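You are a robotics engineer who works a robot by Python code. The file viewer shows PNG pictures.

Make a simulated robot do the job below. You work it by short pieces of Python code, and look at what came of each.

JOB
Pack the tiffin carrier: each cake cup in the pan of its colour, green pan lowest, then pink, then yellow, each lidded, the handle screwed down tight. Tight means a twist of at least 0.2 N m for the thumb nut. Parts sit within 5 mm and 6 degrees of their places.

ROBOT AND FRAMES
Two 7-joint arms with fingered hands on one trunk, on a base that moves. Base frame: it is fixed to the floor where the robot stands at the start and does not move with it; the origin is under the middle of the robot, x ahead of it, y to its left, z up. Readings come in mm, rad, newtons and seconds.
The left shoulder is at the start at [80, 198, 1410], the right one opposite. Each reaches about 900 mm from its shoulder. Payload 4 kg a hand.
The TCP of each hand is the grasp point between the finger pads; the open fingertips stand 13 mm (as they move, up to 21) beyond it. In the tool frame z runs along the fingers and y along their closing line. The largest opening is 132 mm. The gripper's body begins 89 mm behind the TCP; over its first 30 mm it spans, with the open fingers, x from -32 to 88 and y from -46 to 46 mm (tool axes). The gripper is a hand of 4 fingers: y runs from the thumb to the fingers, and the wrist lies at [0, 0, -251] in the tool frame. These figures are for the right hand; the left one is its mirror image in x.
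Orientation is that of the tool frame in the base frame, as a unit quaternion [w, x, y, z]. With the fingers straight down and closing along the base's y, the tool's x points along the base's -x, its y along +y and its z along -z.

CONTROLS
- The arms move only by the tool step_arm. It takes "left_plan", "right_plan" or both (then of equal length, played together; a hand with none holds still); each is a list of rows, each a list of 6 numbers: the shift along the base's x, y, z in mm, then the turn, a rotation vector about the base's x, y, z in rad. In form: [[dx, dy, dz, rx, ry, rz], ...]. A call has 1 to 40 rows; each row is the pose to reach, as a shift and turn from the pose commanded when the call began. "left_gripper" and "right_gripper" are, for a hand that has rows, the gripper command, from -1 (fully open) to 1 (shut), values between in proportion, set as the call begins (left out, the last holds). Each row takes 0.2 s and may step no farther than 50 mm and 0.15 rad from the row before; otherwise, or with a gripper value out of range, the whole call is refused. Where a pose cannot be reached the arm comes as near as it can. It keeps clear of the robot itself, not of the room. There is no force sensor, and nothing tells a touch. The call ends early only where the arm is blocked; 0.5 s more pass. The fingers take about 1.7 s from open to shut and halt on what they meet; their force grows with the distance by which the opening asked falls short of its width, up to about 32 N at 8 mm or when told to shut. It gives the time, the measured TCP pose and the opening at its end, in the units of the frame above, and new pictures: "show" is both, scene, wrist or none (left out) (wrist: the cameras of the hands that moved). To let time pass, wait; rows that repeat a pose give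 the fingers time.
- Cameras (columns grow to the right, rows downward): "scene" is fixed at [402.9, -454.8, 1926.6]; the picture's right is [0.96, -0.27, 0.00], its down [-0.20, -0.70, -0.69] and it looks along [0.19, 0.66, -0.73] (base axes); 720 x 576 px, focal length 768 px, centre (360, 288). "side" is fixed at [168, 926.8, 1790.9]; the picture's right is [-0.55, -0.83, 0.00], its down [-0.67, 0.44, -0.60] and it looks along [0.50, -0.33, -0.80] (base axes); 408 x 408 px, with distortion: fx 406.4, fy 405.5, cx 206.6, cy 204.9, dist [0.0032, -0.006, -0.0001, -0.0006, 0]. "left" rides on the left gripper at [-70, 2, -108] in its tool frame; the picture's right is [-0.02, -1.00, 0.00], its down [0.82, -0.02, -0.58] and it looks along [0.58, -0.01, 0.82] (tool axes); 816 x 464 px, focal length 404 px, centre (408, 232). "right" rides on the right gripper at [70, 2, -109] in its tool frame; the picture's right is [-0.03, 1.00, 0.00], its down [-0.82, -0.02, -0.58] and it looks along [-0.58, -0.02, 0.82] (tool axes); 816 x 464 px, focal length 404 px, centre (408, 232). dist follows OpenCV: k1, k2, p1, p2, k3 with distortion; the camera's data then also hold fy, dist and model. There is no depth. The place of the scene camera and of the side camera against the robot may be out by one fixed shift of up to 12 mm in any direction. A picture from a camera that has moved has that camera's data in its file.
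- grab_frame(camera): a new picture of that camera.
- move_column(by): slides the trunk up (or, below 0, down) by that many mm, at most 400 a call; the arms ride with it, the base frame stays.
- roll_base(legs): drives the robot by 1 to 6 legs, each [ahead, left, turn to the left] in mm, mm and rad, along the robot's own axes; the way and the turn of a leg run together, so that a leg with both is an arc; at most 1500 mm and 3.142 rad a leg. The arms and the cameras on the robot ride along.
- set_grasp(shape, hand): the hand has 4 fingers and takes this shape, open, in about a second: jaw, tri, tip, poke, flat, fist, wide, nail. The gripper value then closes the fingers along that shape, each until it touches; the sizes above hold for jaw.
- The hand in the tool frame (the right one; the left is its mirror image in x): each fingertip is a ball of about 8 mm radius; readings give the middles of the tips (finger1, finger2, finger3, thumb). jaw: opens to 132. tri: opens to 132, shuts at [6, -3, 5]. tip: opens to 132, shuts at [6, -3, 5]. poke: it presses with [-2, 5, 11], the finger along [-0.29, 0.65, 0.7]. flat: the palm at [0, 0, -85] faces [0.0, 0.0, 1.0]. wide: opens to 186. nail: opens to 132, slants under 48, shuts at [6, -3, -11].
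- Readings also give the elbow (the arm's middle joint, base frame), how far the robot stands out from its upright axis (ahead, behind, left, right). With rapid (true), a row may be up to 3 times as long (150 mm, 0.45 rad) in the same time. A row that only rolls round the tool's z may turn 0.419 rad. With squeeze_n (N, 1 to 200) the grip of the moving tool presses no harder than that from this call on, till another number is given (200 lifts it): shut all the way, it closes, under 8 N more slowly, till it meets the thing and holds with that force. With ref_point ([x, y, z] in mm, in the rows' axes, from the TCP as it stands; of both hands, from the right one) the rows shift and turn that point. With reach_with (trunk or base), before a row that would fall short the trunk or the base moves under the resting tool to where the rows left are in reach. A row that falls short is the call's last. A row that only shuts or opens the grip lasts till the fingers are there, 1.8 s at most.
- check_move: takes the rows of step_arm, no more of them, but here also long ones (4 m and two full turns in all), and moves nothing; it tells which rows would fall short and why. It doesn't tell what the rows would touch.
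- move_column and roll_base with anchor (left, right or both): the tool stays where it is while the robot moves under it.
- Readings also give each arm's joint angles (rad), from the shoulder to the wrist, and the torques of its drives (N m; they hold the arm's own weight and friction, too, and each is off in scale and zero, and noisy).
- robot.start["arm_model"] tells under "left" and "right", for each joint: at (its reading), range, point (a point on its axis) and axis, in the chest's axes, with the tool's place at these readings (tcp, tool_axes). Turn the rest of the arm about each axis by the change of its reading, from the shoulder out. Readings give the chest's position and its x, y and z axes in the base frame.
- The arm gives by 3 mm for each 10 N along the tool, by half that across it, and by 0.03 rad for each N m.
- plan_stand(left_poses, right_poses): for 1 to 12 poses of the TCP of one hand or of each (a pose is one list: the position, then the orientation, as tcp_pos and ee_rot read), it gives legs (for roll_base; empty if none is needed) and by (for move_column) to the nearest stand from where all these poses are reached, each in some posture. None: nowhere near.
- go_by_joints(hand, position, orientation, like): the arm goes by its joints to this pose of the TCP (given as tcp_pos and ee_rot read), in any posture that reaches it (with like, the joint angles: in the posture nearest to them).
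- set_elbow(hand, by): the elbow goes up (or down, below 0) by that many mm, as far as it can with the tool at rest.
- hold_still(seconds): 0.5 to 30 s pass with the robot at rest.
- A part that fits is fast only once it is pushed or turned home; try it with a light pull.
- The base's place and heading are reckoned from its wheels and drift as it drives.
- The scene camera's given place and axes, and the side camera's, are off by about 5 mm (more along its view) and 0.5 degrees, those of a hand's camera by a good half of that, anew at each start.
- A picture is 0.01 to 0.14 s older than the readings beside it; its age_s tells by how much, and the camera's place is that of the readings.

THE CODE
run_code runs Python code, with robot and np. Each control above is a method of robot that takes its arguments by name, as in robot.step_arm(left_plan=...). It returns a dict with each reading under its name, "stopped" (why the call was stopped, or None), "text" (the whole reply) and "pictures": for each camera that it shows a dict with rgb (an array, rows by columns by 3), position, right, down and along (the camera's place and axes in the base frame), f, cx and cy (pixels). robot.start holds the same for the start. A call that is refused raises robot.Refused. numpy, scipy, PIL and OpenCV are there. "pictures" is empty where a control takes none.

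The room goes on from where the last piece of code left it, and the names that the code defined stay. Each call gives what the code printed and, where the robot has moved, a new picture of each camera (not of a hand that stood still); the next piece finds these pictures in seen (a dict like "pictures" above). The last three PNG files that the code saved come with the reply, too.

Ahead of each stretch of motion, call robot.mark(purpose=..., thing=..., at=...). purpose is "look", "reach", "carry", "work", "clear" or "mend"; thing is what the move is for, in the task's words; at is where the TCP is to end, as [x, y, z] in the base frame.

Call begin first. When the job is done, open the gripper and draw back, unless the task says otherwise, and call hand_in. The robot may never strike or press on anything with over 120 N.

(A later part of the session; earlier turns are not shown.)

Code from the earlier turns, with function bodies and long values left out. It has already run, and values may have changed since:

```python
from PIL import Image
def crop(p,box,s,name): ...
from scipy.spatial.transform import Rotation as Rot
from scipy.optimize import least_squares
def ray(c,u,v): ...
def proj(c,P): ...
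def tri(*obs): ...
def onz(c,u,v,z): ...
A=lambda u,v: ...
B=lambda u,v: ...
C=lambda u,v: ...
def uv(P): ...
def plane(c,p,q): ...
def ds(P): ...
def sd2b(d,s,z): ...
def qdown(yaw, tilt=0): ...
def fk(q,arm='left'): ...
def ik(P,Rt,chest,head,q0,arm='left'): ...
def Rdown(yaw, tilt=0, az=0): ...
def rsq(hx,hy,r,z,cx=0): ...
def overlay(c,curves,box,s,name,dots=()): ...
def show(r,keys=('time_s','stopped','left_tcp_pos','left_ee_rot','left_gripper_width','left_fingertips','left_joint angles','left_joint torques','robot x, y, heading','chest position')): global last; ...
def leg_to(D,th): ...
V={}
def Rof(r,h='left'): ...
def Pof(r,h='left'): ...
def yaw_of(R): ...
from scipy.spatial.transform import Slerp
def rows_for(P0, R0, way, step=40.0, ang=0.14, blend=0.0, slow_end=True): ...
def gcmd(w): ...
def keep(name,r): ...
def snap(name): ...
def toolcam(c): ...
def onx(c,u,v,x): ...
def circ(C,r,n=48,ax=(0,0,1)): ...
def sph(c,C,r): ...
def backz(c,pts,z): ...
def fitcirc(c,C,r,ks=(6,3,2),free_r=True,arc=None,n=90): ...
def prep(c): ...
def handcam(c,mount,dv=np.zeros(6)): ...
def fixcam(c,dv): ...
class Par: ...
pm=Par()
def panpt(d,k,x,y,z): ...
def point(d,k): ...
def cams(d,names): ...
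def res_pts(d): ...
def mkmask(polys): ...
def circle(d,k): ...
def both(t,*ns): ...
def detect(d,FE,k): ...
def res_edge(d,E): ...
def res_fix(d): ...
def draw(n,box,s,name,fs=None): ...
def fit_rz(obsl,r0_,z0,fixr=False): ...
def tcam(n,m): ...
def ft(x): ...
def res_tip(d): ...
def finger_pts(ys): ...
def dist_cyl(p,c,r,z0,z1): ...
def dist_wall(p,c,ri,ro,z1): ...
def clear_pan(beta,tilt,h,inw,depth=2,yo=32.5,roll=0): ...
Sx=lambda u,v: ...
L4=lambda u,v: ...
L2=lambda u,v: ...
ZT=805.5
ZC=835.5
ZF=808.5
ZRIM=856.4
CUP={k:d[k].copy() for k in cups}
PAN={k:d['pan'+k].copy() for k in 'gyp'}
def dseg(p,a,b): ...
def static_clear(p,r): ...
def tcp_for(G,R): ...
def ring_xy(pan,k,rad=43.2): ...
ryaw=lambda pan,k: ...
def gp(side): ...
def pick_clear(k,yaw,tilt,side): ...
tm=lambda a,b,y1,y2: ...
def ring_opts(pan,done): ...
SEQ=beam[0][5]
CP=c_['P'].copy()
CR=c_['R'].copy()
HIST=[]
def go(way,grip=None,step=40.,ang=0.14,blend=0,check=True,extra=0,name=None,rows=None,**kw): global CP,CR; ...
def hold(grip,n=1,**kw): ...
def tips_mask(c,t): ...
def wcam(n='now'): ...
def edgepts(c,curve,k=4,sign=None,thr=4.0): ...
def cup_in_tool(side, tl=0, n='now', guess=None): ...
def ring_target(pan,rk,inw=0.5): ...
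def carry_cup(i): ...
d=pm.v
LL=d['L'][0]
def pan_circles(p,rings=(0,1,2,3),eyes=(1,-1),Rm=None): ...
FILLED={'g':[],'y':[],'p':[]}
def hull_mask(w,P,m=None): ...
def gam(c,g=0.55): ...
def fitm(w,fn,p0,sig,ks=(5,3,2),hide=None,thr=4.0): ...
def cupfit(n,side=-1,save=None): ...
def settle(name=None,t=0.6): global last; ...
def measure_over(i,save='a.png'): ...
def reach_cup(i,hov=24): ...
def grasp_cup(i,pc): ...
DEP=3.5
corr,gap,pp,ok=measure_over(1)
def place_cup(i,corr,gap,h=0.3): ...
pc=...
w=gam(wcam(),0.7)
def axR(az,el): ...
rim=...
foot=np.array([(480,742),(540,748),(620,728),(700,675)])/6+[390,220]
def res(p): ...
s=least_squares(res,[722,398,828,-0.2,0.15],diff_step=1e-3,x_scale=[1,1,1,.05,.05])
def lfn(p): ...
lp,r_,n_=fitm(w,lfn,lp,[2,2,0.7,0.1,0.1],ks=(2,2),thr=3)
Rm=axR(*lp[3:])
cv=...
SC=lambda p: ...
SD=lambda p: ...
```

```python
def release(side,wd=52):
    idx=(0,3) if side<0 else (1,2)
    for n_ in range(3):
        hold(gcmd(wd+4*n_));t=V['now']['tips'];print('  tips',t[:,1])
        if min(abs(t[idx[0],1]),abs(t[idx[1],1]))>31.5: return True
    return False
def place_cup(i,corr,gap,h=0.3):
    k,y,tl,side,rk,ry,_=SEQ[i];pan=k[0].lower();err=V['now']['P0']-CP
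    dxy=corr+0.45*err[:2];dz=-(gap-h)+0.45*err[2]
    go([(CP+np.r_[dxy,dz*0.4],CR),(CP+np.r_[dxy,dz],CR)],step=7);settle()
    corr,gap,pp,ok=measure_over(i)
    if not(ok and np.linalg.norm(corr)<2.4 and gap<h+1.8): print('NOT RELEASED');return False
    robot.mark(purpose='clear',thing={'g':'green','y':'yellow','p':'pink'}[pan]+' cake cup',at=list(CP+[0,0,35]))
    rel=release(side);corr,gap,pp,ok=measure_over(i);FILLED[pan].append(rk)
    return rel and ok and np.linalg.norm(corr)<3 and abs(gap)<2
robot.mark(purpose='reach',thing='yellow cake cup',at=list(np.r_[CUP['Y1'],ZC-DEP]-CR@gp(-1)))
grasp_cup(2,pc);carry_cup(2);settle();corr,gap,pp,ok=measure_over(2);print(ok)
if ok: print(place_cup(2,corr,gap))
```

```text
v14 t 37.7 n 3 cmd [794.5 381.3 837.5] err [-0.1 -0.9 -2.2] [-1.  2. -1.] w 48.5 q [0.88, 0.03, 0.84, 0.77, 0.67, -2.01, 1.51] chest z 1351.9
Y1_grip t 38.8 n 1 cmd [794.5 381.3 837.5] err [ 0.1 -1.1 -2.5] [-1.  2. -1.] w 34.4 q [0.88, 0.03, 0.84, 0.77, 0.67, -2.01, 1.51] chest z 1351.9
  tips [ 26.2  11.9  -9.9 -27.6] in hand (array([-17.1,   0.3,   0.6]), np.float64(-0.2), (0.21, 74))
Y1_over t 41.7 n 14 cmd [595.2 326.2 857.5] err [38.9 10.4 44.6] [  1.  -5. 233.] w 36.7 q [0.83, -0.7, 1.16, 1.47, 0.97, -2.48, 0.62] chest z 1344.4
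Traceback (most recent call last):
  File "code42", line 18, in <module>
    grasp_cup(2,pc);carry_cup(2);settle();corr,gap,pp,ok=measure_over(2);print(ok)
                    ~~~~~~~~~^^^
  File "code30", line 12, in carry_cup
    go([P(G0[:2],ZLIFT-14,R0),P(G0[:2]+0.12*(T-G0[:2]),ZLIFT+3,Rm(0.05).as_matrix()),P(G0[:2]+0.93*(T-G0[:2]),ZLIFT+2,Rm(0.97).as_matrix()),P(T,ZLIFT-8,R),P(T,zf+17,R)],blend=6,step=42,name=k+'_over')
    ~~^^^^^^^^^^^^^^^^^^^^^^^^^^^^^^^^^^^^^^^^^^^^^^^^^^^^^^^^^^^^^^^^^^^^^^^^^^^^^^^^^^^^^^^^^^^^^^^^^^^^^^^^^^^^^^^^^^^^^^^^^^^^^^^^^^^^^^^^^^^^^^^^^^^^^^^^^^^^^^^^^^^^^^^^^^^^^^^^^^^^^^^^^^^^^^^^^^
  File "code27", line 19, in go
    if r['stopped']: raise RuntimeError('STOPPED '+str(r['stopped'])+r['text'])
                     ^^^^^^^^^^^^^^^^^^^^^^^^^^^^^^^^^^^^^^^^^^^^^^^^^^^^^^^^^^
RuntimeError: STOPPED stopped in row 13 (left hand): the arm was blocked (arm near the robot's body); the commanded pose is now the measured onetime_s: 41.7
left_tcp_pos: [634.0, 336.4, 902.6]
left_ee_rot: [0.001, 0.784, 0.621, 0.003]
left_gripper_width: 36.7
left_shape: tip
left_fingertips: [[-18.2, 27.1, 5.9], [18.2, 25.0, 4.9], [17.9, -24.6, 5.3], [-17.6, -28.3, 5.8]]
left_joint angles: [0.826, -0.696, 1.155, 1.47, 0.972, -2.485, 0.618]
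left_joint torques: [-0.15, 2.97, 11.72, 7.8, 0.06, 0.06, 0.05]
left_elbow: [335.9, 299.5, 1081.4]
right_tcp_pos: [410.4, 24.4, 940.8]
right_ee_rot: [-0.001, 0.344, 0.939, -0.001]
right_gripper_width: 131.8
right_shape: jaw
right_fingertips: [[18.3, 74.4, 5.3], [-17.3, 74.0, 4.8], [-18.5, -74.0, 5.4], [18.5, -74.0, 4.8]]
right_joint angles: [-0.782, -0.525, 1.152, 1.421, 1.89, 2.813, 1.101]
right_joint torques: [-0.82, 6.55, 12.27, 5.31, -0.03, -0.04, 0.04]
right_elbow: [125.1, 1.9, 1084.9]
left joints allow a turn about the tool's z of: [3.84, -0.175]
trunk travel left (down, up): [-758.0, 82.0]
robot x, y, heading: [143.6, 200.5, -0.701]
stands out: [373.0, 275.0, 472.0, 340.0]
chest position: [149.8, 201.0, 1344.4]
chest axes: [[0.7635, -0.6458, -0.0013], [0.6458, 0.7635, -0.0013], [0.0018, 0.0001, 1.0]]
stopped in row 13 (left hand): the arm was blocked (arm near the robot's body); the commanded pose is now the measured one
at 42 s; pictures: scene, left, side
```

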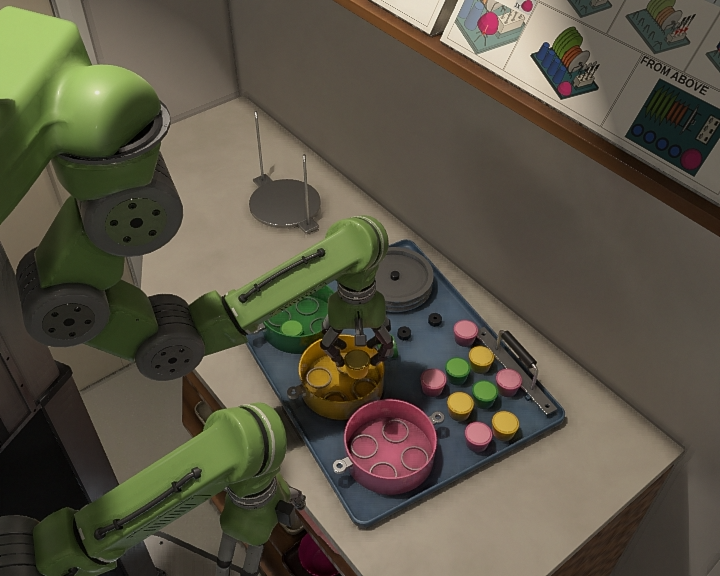

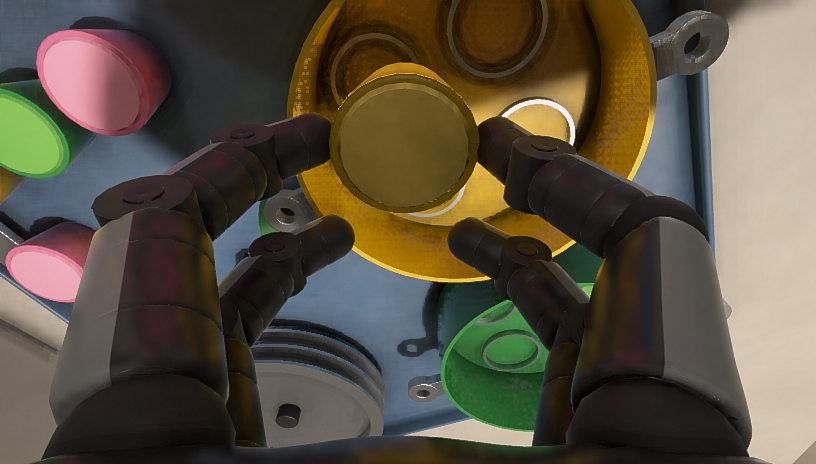

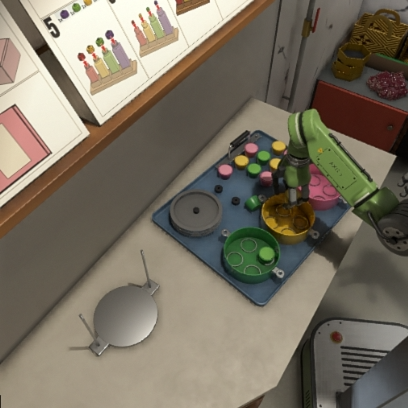

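```python
def resync(name):
    global CP,CR
    r=robot.grab_frame(camera='left');rr=dict(last);rr.update(r);keep(name,rr);c=V[name];prep(c);CP=c['P0'].copy();CR=c['R0'].copy()
    c['CP']=CP.copy();c['CR']=CR.copy();c['q']=np.array(rr['left_joint angles']);V['now']=c;HIST.append(name);print(name,CP,round(yaw_of(CR),1),np.round(c['q'],2).tolist(),rr['chest position'],rr['left_elbow'])
robot.mark(purpose='mend',thing='yellow cake cup',at=[634,336,902])
r=robot.move_column(by=50,anchor='left');show(r,('stopped','left_tcp_pos','left_joint angles','left_elbow','chest position'))
r=robot.set_elbow(hand='left',by=-45);show(r,('stopped','left_tcp_pos','left_joint angles','left_elbow','chest position'))
resync('re1')
```

```text
stopped None
left_tcp_pos [632.7, 336.3, 903.4]
left_joint angles [0.826, -0.672, 1.059, 1.424, 0.82, -2.271, 0.468]
left_elbow [327.4, 297.0, 1116.8]
chest position [148.2, 201.1, 1390.2]
stopped None
left_tcp_pos [632.8, 336.7, 903.2]
left_joint angles [0.826, -0.63, 1.002, 1.51, 0.904, -2.393, 0.552]
left_elbow [332.4, 301.1, 1098.3]
chest position [148.0, 200.1, 1375.4]
re1 [632.6 336.7 902.7] 76.8 [0.83, -0.63, 1.0, 1.51, 0.9, -2.39, 0.55] [148.0, 200.1, 1375.4] [332.4, 301.1, 1098.3]
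at 44 s; pictures: scene, right, side
```

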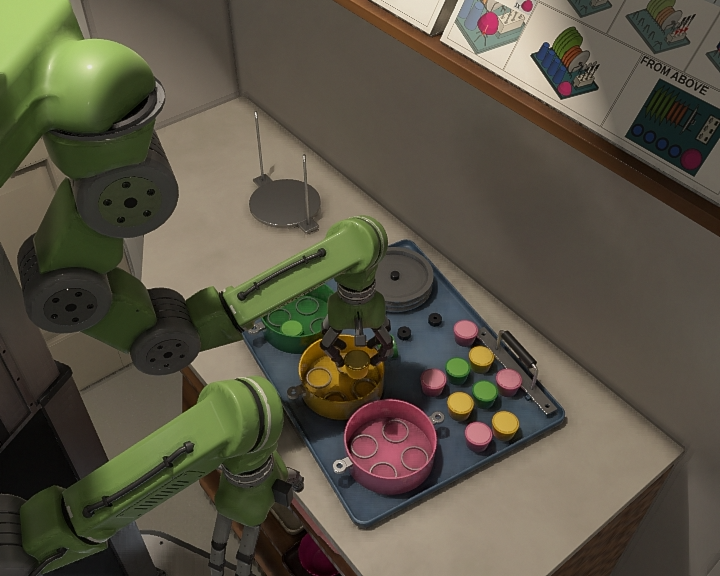

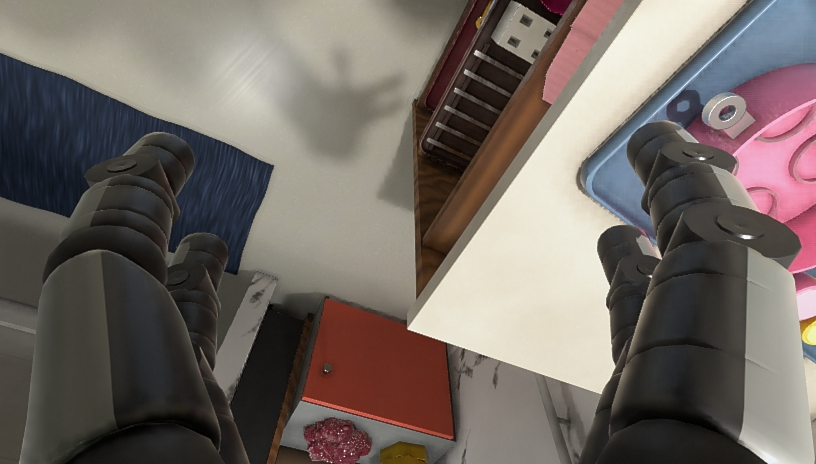

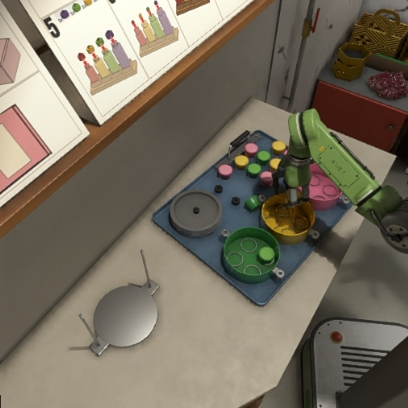

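```python
r=robot.roll_base(legs=[[-29,-35,0]],anchor='left');show(r,('stopped','left_tcp_pos','left_joint angles','robot x, y, heading','chest position'))
resync('re2')
def pan_fit(pan,n='now',hide=None,ks=(7,4,2),sig=(5,5,0.03,2.5),p0=None):
    w=gam(wcam(n),0.7);w.pop('sm');rings=[j for j in range(4) if j not in FILLED[pan]]
    return fitm(w,lambda p:pan_circles(p,rings),np.r_[PAN[pan],0] if p0 is None else p0,sig,ks=ks,hide=hide),w
inh,sw,q_,foot,top=cupfit('now',-1);print(inh,sw,q_)
w=wcam();hide=hull_mask(w,np.r_[circ(top,23.5),circ(foot,19)])
cv=[]
for pan in 'yg':
    (pp,rp,npn),w=pan_fit(pan,hide=hide);print(pan,pp[:2]-PAN[pan][:2],np.degrees(pp[2]-PAN[pan][2]),pp[3],rp,npn);cv+=[(circ(c_[0],c_[1]),(255,0,0)) for c_ in pan_circles(pp)]
overlay(w,cv,(0,0,816,440),2,'a.png')
```

```text
stopped None
left_tcp_pos [634.6, 336.5, 902.6]
left_joint angles [0.833, -0.461, 0.984, 1.351, 0.897, -2.382, 0.538]
robot x, y, heading [102.5, 194.5, -0.699]
chest position [105.7, 194.3, 1374.3]
re2 [634.9 336.3 902.3] 76.8 [0.83, -0.46, 0.98, 1.35, 0.9, -2.38, 0.54] [105.7, 194.3, 1374.3] [331.7, 296.6, 1097.4]
[-17.1   0.4   1.5] -0.9 (0.24, 87)
y [ 0.4 -1.3] -0.9457260197697206 0.23968976788754032 0.21 390
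g [ 0.7 -0.1] -0.04078310127941773 0.19640382172724757 0.19 231
at 46 s; pictures: scene, right, side, a.png
```

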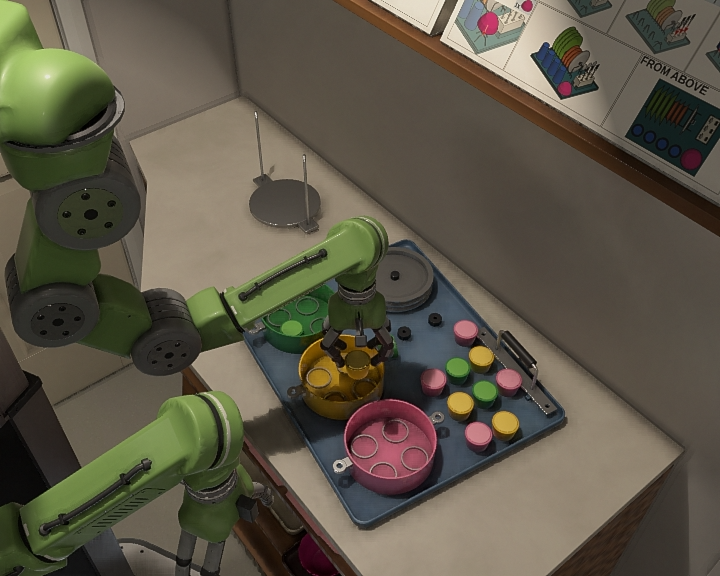

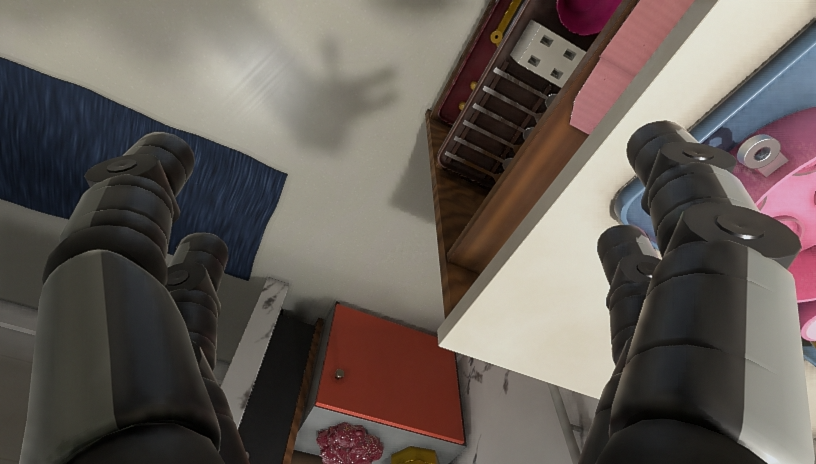

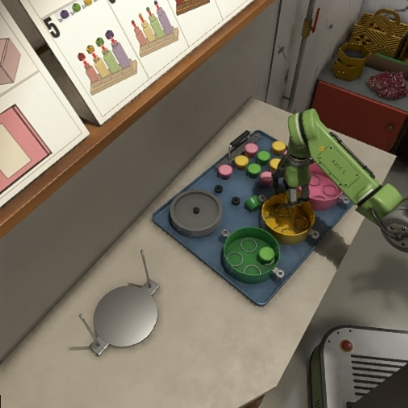

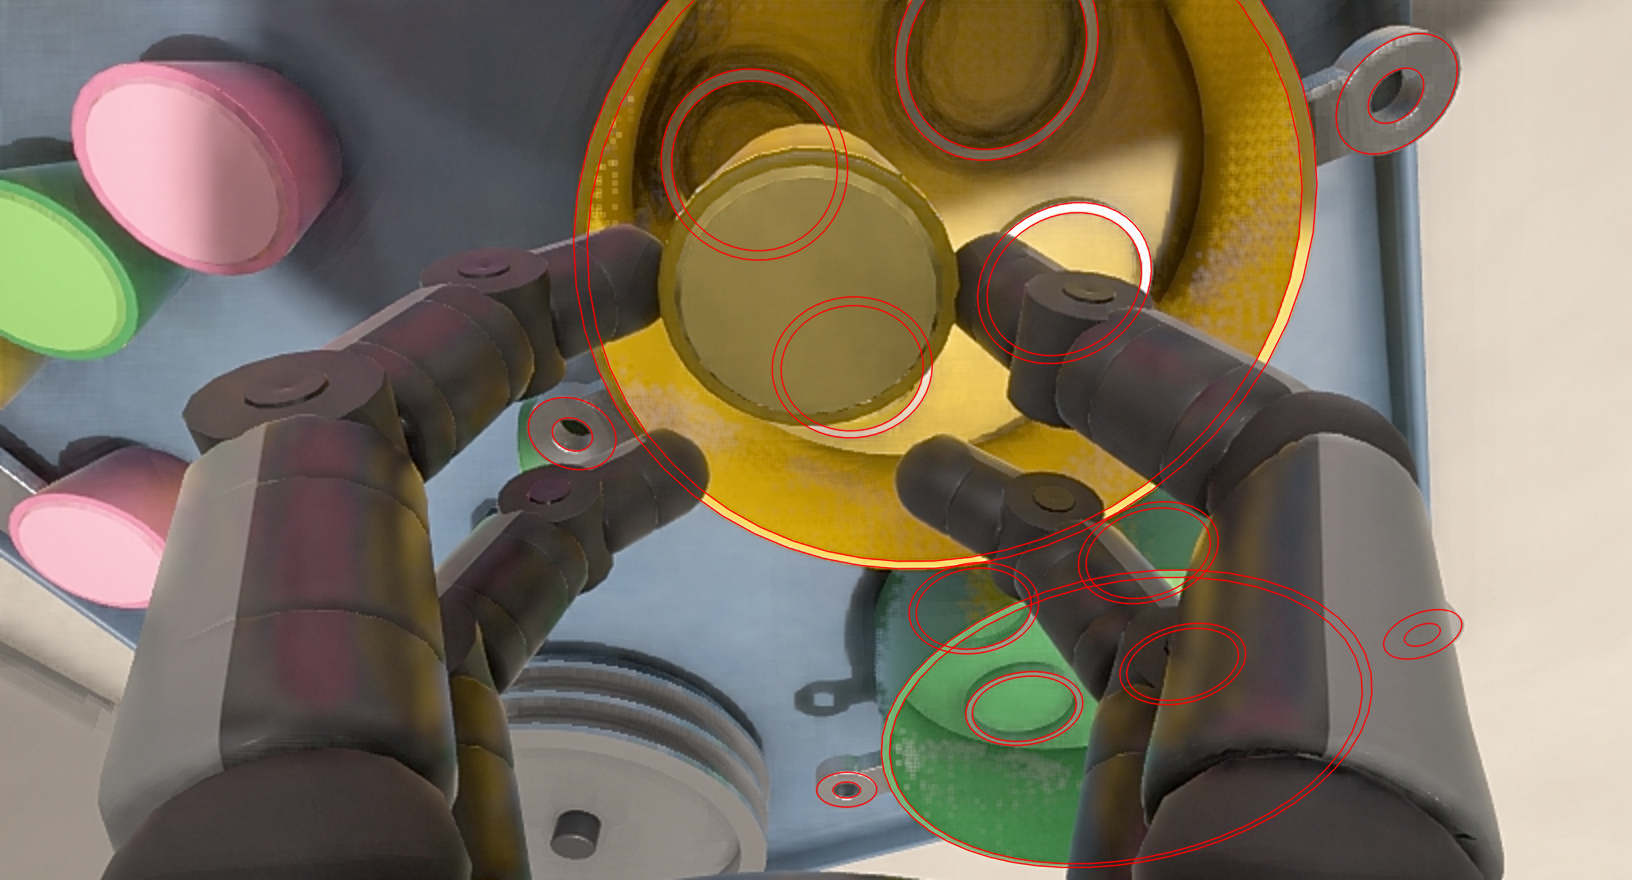

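```python
PAN['y']=PAN['y']+[0,-1.2,np.radians(-0.92)]
k,y,tl,side,rk,ry,_=SEQ[2];R=Rdown(ry-1);T=ring_target('y',2)-(R@[1.1,0.4,0])[:2]
robot.mark(purpose='carry',thing='yellow cake cup',at=list(np.r_[T,ZF+30-DEP]-R@gp(-1)))
go([(np.r_[T+[6,2],876]-R@gp(-1),R),(np.r_[T,ZF+30-DEP+17]-R@gp(-1),R)],step=22,blend=8,name='Y1_over');settle()
corr,gap,pp,ok=measure_over(2);print(ok)
if ok: print(place_cup(2,corr,gap))
```

```text
Y1_over t 47.3 n 5 cmd [594.  324.4 857. ] err [-1.6  0.7 -0.4] [ 1. -2.  4.] w 37.0 q [0.81, -0.55, 0.83, 1.49, 0.79, -2.22, 0.2] chest z 1374.5
  settled t 47.3 moved [0. 0. 0.] err [-1.6  0.7 -0.4] [ 1. -2.  4.] w 37.0
  in hand [-17.2   0.4   1.1] swing -1.4 0.31 69 | pan d [ 0.2 -0.4] -0.0 0.0 0.2 356 | corr [ 1.9 -0.9] gap 16.9
True
v20 t 48.5 n 4 cmd [595.2 323.9 840.2] err [-1.1  2.4 -0.6] [ 0. -4.  4.] w 37.0 q [0.82, -0.52, 0.78, 1.47, 0.75, -2.15, 0.16] chest z 1374.5
  settled t 48.5 moved [0. 0. 0.] err [-1.1  2.4 -0.6] [ 0. -4.  4.] w 37.0
  in hand [-17.2   0.5   1.3] swing -0.8 0.28 83 | pan d [0.  0.5] 0.02 -0.2 0.22 362 | corr [-0.1 -1.2] gap 0.0
v21 t 49.7 n 1 cmd [595.2 323.9 840.2] err [-1.2  2.5 -0.5] [ 0. -4.  4.] w 52.6 q [0.82, -0.52, 0.78, 1.47, 0.75, -2.15, 0.16] chest z 1374.5
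  tips [ 33.4  33.9 -33.9 -33.7]
  in hand [-17.4   0.6   1.9] swing 0.4 0.3 95 | pan d [0.1 0.4] 0.02 -0.2 0.21 417 | corr [-0.2 -1.4] gap -0.5
True
at 50 s; pictures: scene, left, side, a.png
```

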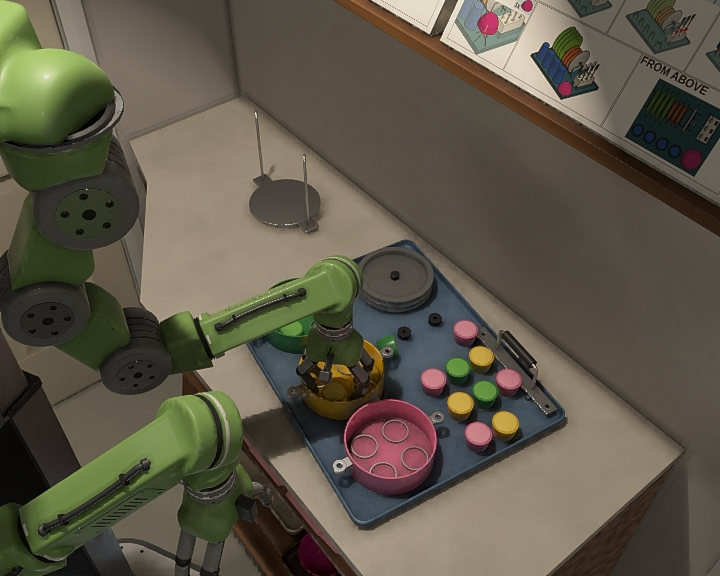

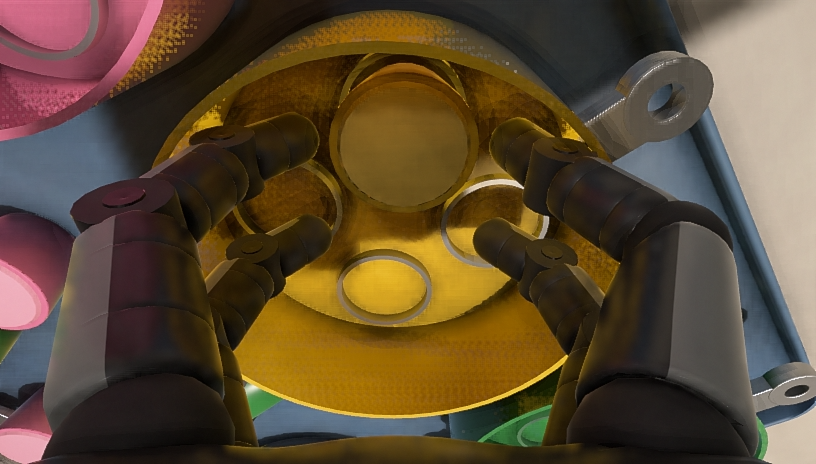

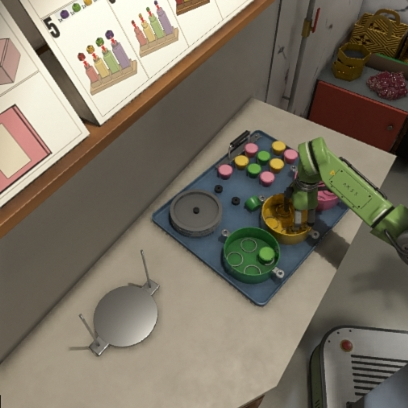

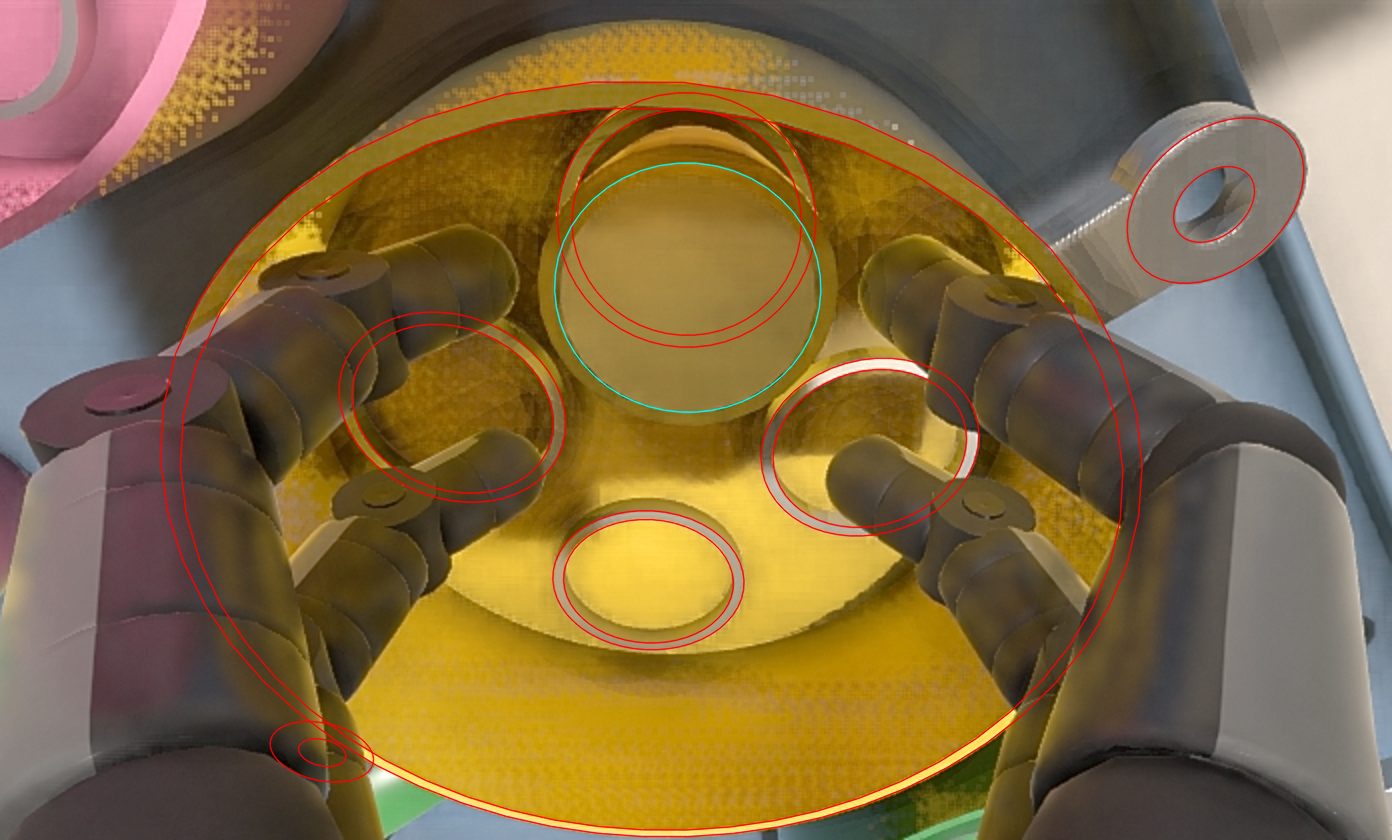

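```python
az=np.degrees(lp[3]);Rf=Rdown(180+az,11,az);Gf=lp[:3]-4.5*axR(*lp[3:])[:,2]+[0,0,0.8]
def obst_clear(p,r):
    eye=PAN['y'][:2]+LL*np.array([np.cos(PAN['y'][2]),np.sin(PAN['y'][2])])
    return dict(eye=(dist_cyl(p,eye,10.8,840.5,847.2)-r).min(),nut=(dist_cyl(p,d['nut1'],13.6,800,820.6)-r).min(),pan=(dist_cyl(p,PAN['y'][:2],75.3,800,ZRIM)-r).min())
for yo in(37,35,28):
    F=finger_pts([yo]*4)
    for dP in([0,0,0],[0,0,10],[3,0,20],[4,0,30],[4.5,5.5,0],[9,11,0],[9,11,20]):
        if yo==28 and dP[2]>0 and dP[1]==0 or yo>28 and dP[1]: continue
        print(yo,dP,{k:round(float(v),1) for k,v in obst_clear((F[:,:3]-gp(1))@Rf.T+Gf+dP,F[:,3]).items()})
robot.mark(purpose='mend',thing='fallen green cake cup',at=list(Gf-Rf@gp(1)))
Rm=Slerp([0,1],Rot.from_matrix([CR,Rf]))
go([(CP+[0,0,36],CR),(CP+[14,6,52],Rm(0.08).as_matrix()),(Gf+[0,0,62]-Rf@gp(1),Rf),(Gf+[5,0,42]-Rf@gp(1),Rf)],blend=5,name='F_hov');settle()
w=gam(wcam(),0.7);w.pop('sm')
lp2,r_,n_=fitm(w,lambda p:lfn(p)[:2],lp,[2,2,1.5,0.1,0.03],ks=(6,3,2),thr=3);print(lp2[:3],np.degrees(lp2[3:]),r_,n_)
overlay(w,[(circ(c_[0],c_[1],ax=axR(*lp2[3:])[:,2]),(255,0,0)) for c_ in lfn(lp2)]+[(circ(c_[0],c_[1]),(0,255,255)) for c_ in pan_circles(np.r_[PAN['y'],0],())]+[(circ(point(d,'nut1'),13.5),(0,255,255))],(200,40,620,340),3,'a.png')
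```

```text
37 [0, 0, 0] {'eye': 5.5, 'nut': 4.7, 'pan': 16.4}
37 [0, 0, 10] {'eye': 2.1, 'nut': 14.7, 'pan': 18.2}
37 [3, 0, 20] {'eye': 3.7, 'nut': 22.8, 'pan': 23.1}
37 [4, 0, 30] {'eye': 7.5, 'nut': 31.1, 'pan': 26.8}
35 [0, 0, 0] {'eye': 4.4, 'nut': 4.7, 'pan': 16.4}
35 [0, 0, 10] {'eye': 1.0, 'nut': 14.7, 'pan': 18.3}
35 [3, 0, 20] {'eye': 2.7, 'nut': 22.7, 'pan': 23.1}
35 [4, 0, 30] {'eye': 6.7, 'nut': 31.1, 'pan': 26.9}
28 [0, 0, 0] {'eye': 0.9, 'nut': 4.7, 'pan': 16.4}
28 [4.5, 5.5, 0] {'eye': 1.2, 'nut': 4.7, 'pan': 20.8}
28 [9, 11, 0] {'eye': 2.1, 'nut': 4.7, 'pan': 25.6}
28 [9, 11, 20] {'eye': 5.5, 'nut': 20.4, 'pan': 29.8}
F_hov t 53.5 n 17 cmd [739.9 388.4 876.8] err [-1.   1.2 -0.4] [ 6.  4. -1.] w 52.9 q [0.94, -0.24, 1.0, 0.96, 0.64, -1.86, 1.88] chest z 1374.9
  settled t 53.5 moved [0. 0. 0.] err [-1.   1.2 -0.4] [ 6.  4. -1.] w 52.9
[722.5 389.7 824.6] [-2.6  9.1] 0.35 81
at 53 s; pictures: scene, left, side, a.png
```

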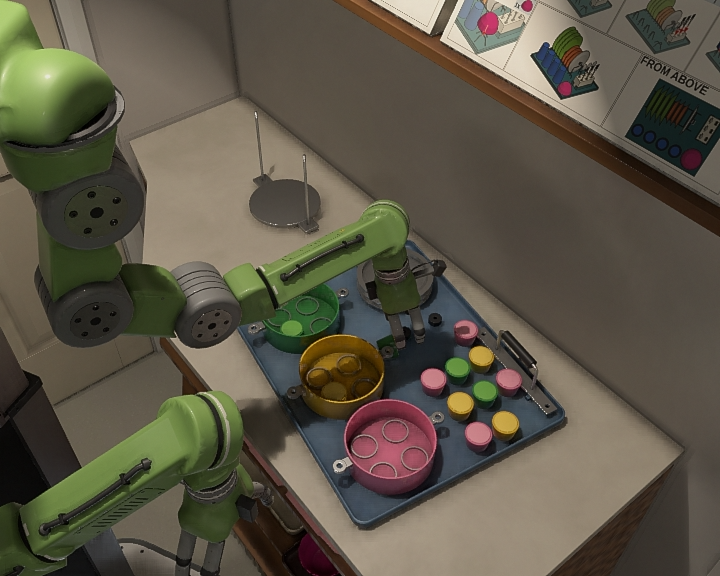

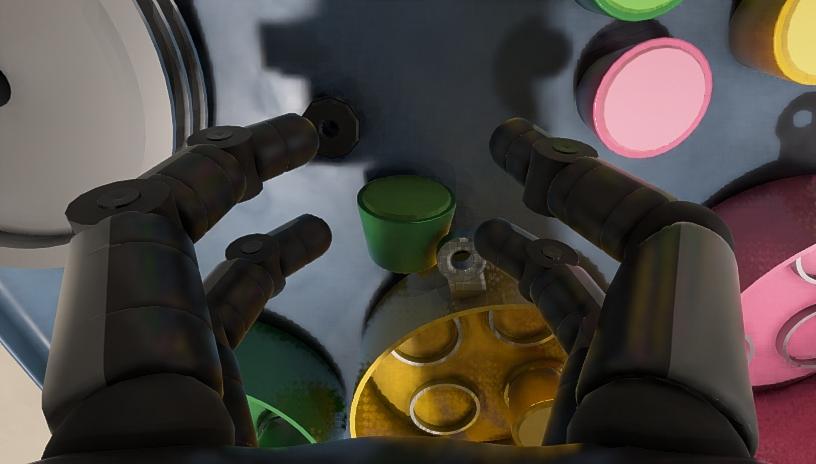

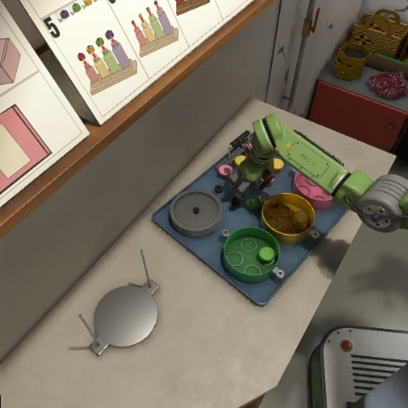

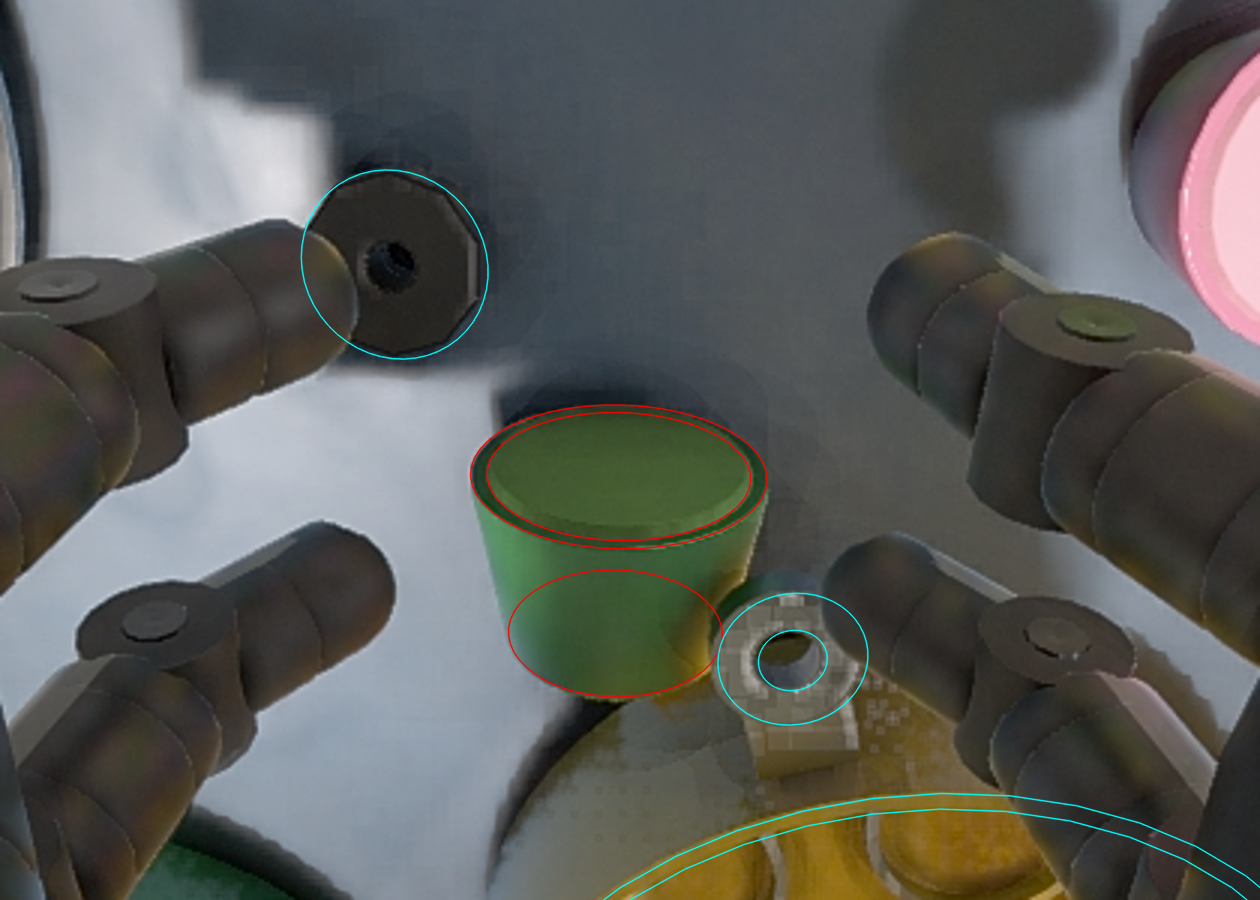

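```python
Gf=np.array([722.5,389.2,825.8])-4.2*axR(*lp[3:])[:,2]+[0.4,-0.4,1.0]
T=Gf-Rf@gp(1)
go([(T+[5,-1,14],Rf),(T+[3,-0.5,3],Rf),(T,Rf)],step=11)
hold(gcmd(37),squeeze_n=4,name='F_grip');print(V['now']['tips'])
go([(T+[11,11,2],Rf),(T+[13,11,12],Rf),(T+[24,2,52],Rf)],step=12,blend=3,name='F_up');settle();print(V['now']['tips'])
Image.fromarray(np.hstack([np.array(Image.fromarray(gam(V[n])['rgb']).crop((280,100,540,360)).resize((780,780),Image.BICUBIC)) for n in('F_grip','F_up')])).save('a.png')
```

```text
v23 t 54.8 n 5 cmd [735.6 388.2 834.6] err [-0.5  0.4 -0.9] [ 7. -0. -1.] w 52.9 q [0.94, -0.21, 0.9, 0.92, 0.57, -1.72, 1.8] chest z 1375.8
F_grip t 56.5 n 1 cmd [735.6 388.2 834.6] err [-0.4  0.2 -0.7] [ 7.  0. -1.] w 39.1 q [0.94, -0.21, 0.9, 0.92, 0.57, -1.72, 1.8] chest z 1375.8
[[-17.5  26.    5. ]
 [ 18.1  28.    4.8]
 [ 18.5 -27.8   5.9]
 [-17.8 -26.6   4.7]]
F_up t 58.4 n 7 cmd [759.6 390.2 886.6] err [-0.5 -1.2  0.2] [ 6. -1. -1.] w 37.0 q [0.93, -0.16, 1.0, 0.88, 0.64, -1.87, 1.89] chest z 1375.8
  settled t 58.4 moved [0. 0. 0.] err [-0.5 -1.2  0.2] [ 6. -1. -1.] w 37.0
[[-17.9  26.9   4.8]
 [ 18.1  28.    4.8]
 [ 17.7 -27.8   4.9]
 [-17.5 -27.    5. ]]
at 58 s; pictures: scene, left, side, a.png
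```

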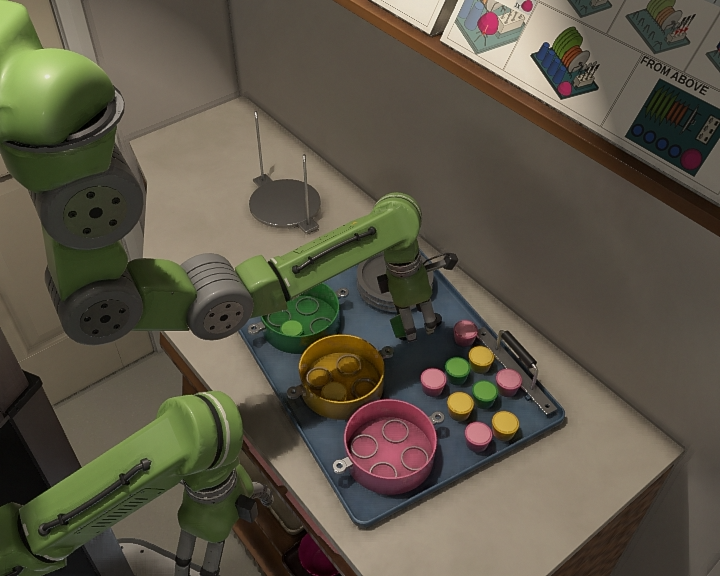

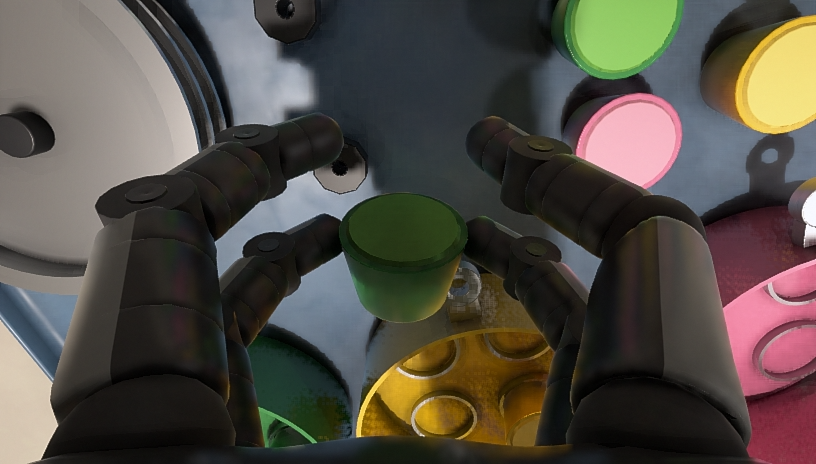

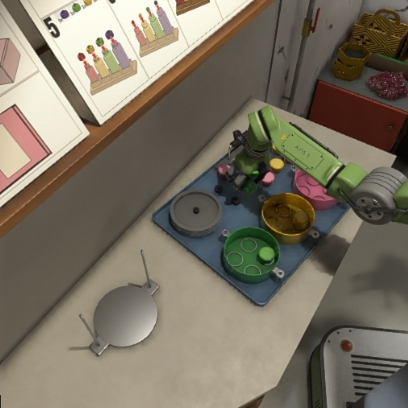

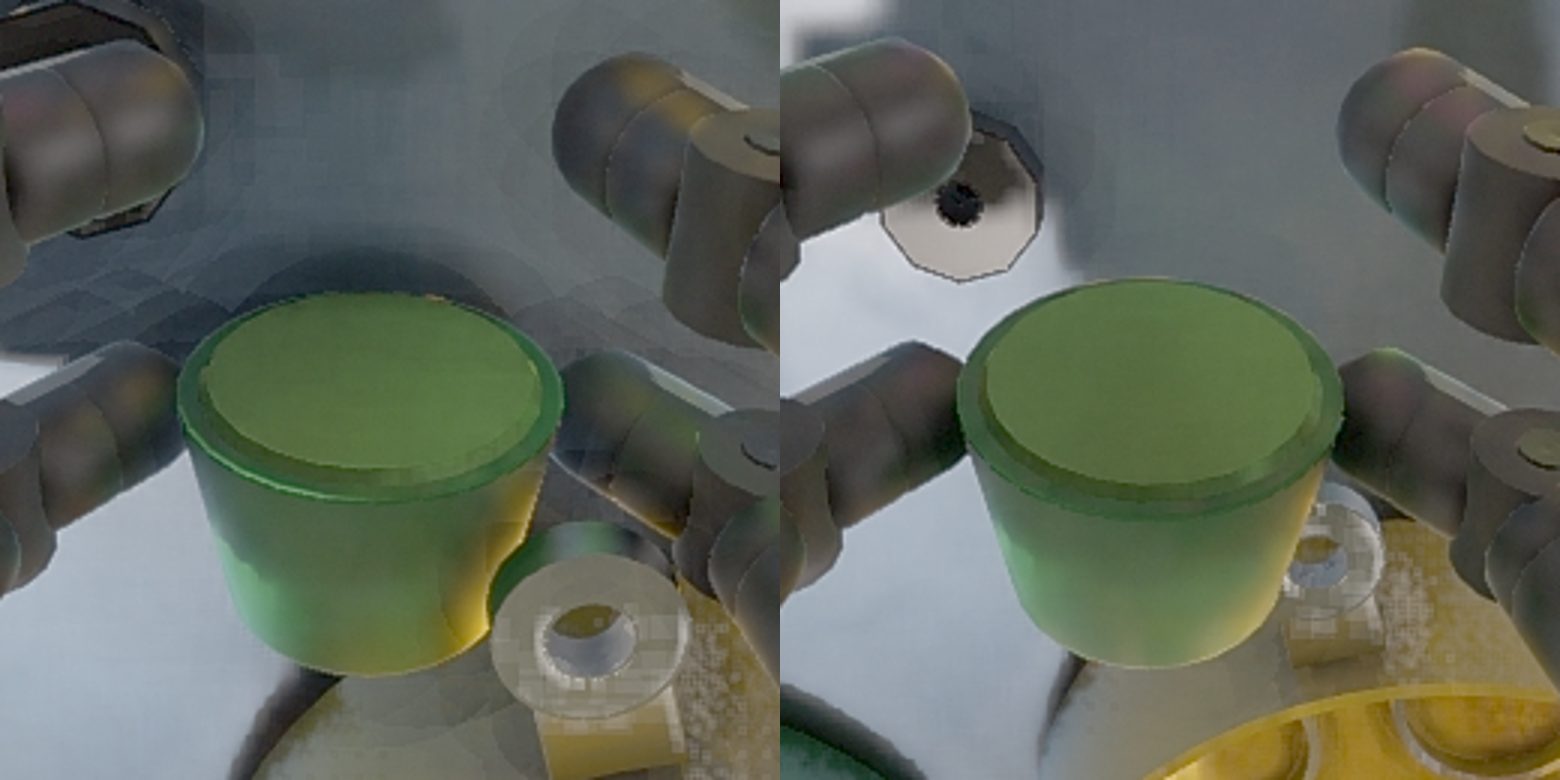

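```python
w=gam(wcam(),0.7);w.pop('sm');G=w['P']+w['R']@gp(1)
best=None
for el in(12,16,20):
    a=axR(lp[3],np.radians(el))[:,2]
    o=fitm(w,lambda p:[(p[:3],22.45,axR(p[3],p[4])),(p[:3]-30*axR(p[3],p[4])[:,2],17.7,axR(p[3],p[4]),(130,230))],np.r_[G+4.5*a-[0,0,1],lp[3],np.radians(el)],[2,2,2,0.1,0.15],ks=(5,3,2),thr=3)
    if best is None or o[2]>best[2]: best=o
lp3=best[0];print(lp3[:3]-G,np.degrees(lp3[3:]),best[1:])
overlay(w,[(circ(c_[0],c_[1],ax=axR(*lp3[3:])[:,2]),(255,0,0)) for c_ in lfn(lp3)],(300,160,520,350),4,'a.png')
topT=w['R'].T@(lp3[:3]-w['P']);axT=w['R'].T@axR(*lp3[3:])[:,2];print(topT,axT)
Rs=Rdown(180+az,58,az);a=Rs@axT;tilt=np.arccos(a[2]);print('left tilt',np.degrees(tilt))
footc=Rs@topT-30*a;low=footc[2]-17.7*np.sin(tilt)
Ts=np.r_[np.array([797,378])-(Rs@gp(1))[:2],ZT-0.5-low];print(Ts,Ts+Rs@gp(1))
q,e=ik(Ts,Rs,np.array(last['chest position']),-0.699,V['now']['q']);print(np.round(q,2).tolist(),e)
Rm=Slerp([0,1],Rot.from_matrix([CR,Rs]))
way=[(np.r_[790,380,862]-Rm(0.9).as_matrix()@gp(1),Rm(0.9).as_matrix()),(Ts+[0,0,12],Rs),(Ts+[0,0,5],Rs)]
print(robot.check_move(left_plan=rows_for(CP,CR,way,25,0.11,4))['text'])
```

```text
[4.6 0.  1.5] [-2.5 14.8] (0.24, 90)
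[13.4  0.2  4.4] [-1.   0.  -0.1]
left tilt 28.222200764964494
[802.4 377.8 853.5] [797.  378.  835.4]
[1.01, -0.36, 0.59, 1.2, 0.77, -0.62, 0.99] 0.002079573902704769
every row is in reach
left fingertips at the last pose, as now bent (base frame): [[817.0, 404.0, 871.0], [798.0, 406.0, 840.0], [795.0, 350.0, 840.0], [815.0, 350.0, 871.0]]
at 58 s; pictures: scene, side, a.png
```

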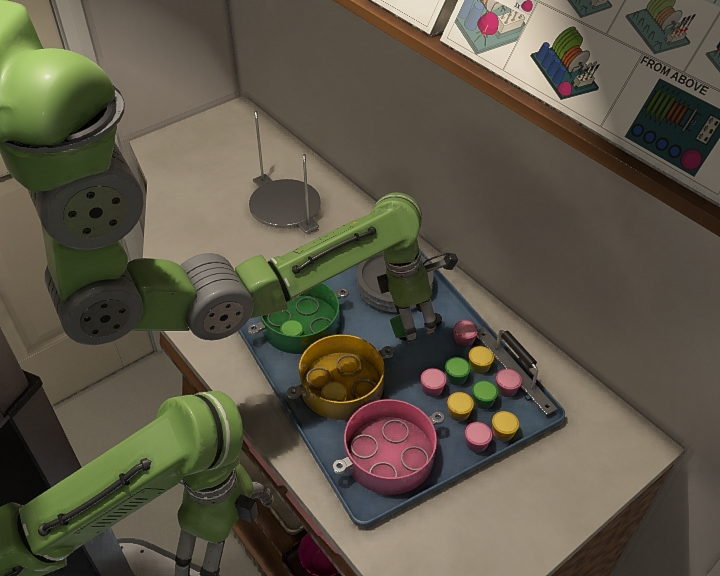

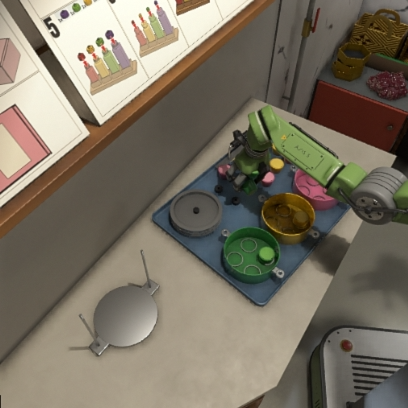

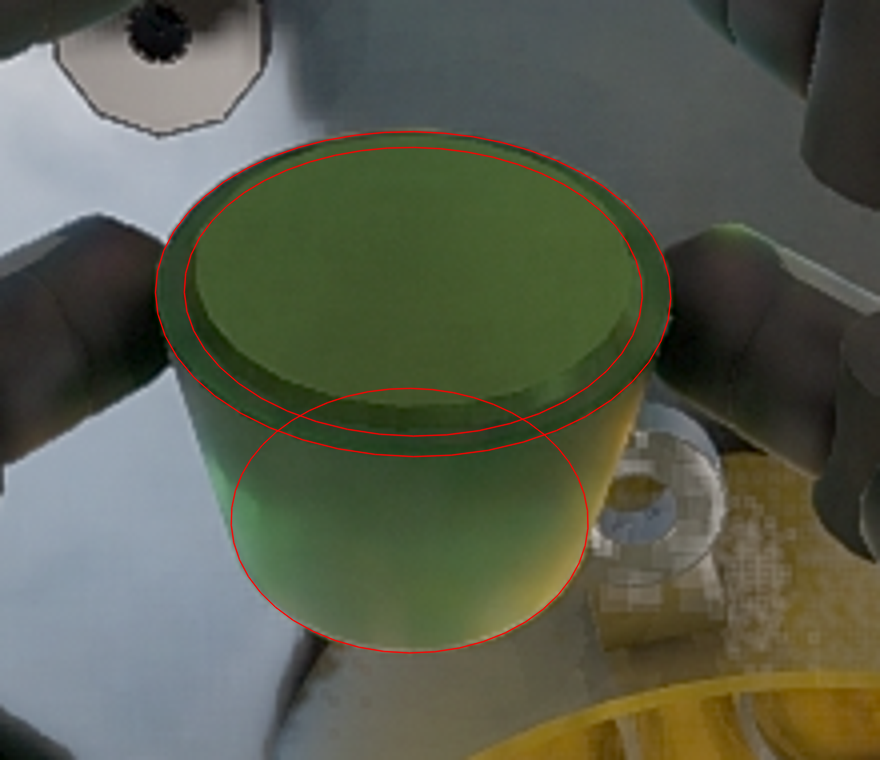

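```python
robot.mark(purpose='mend',thing='fallen green cake cup',at=list(Ts))
go(way,step=25,ang=0.11,blend=4,name='F_tilt');settle()
w=gam(wcam(),0.7);w.pop('sm');top0=w['P']+w['R']@topT;a=w['R']@axT;best=None
for de in(0,4,8,12):
    o=fitm(w,lambda p:[(p[:3],22.45,axR(p[3],p[4])),(p[:3]-30*axR(p[3],p[4])[:,2],17.7,axR(p[3],p[4]),(130,230))],np.r_[top0,lp[3],np.arcsin(a[2])+np.radians(de)],[1.5,1.5,1.5,0.1,0.15],ks=(5,3,2),thr=3)
    if best is None or o[2]>best[2]: best=o
lp4=best[0];a=axR(*lp4[3:])[:,2];low=lp4[2]-30*a[2]-17.7*np.cos(lp4[4]);print(lp4[:3],np.degrees(lp4[3:]),best[1:],'lowest',low)
overlay(w,[(circ(c_[0],c_[1],ax=a),(255,0,0)) for c_ in lfn(lp4)],(300,160,520,350),4,'a.png')
```

```text
F_tilt t 60.8 n 9 cmd [802.4 377.8 858.5] err [-1.4 -0.3  0.9] [-1.  3.  6.] w 36.8 q [1.01, -0.38, 0.61, 1.23, 0.75, -0.64, 1.03] chest z 1375.8
  settled t 60.8 moved [0.  0.  0.1] err [-1.4 -0.3  1. ] [-1.  3.  6.] w 36.8
[798.  378.  846.1] [-1.8 60.8] (0.2, 93) lowest 811.3039758143844
at 61 s; pictures: scene, left, side, a.png
```

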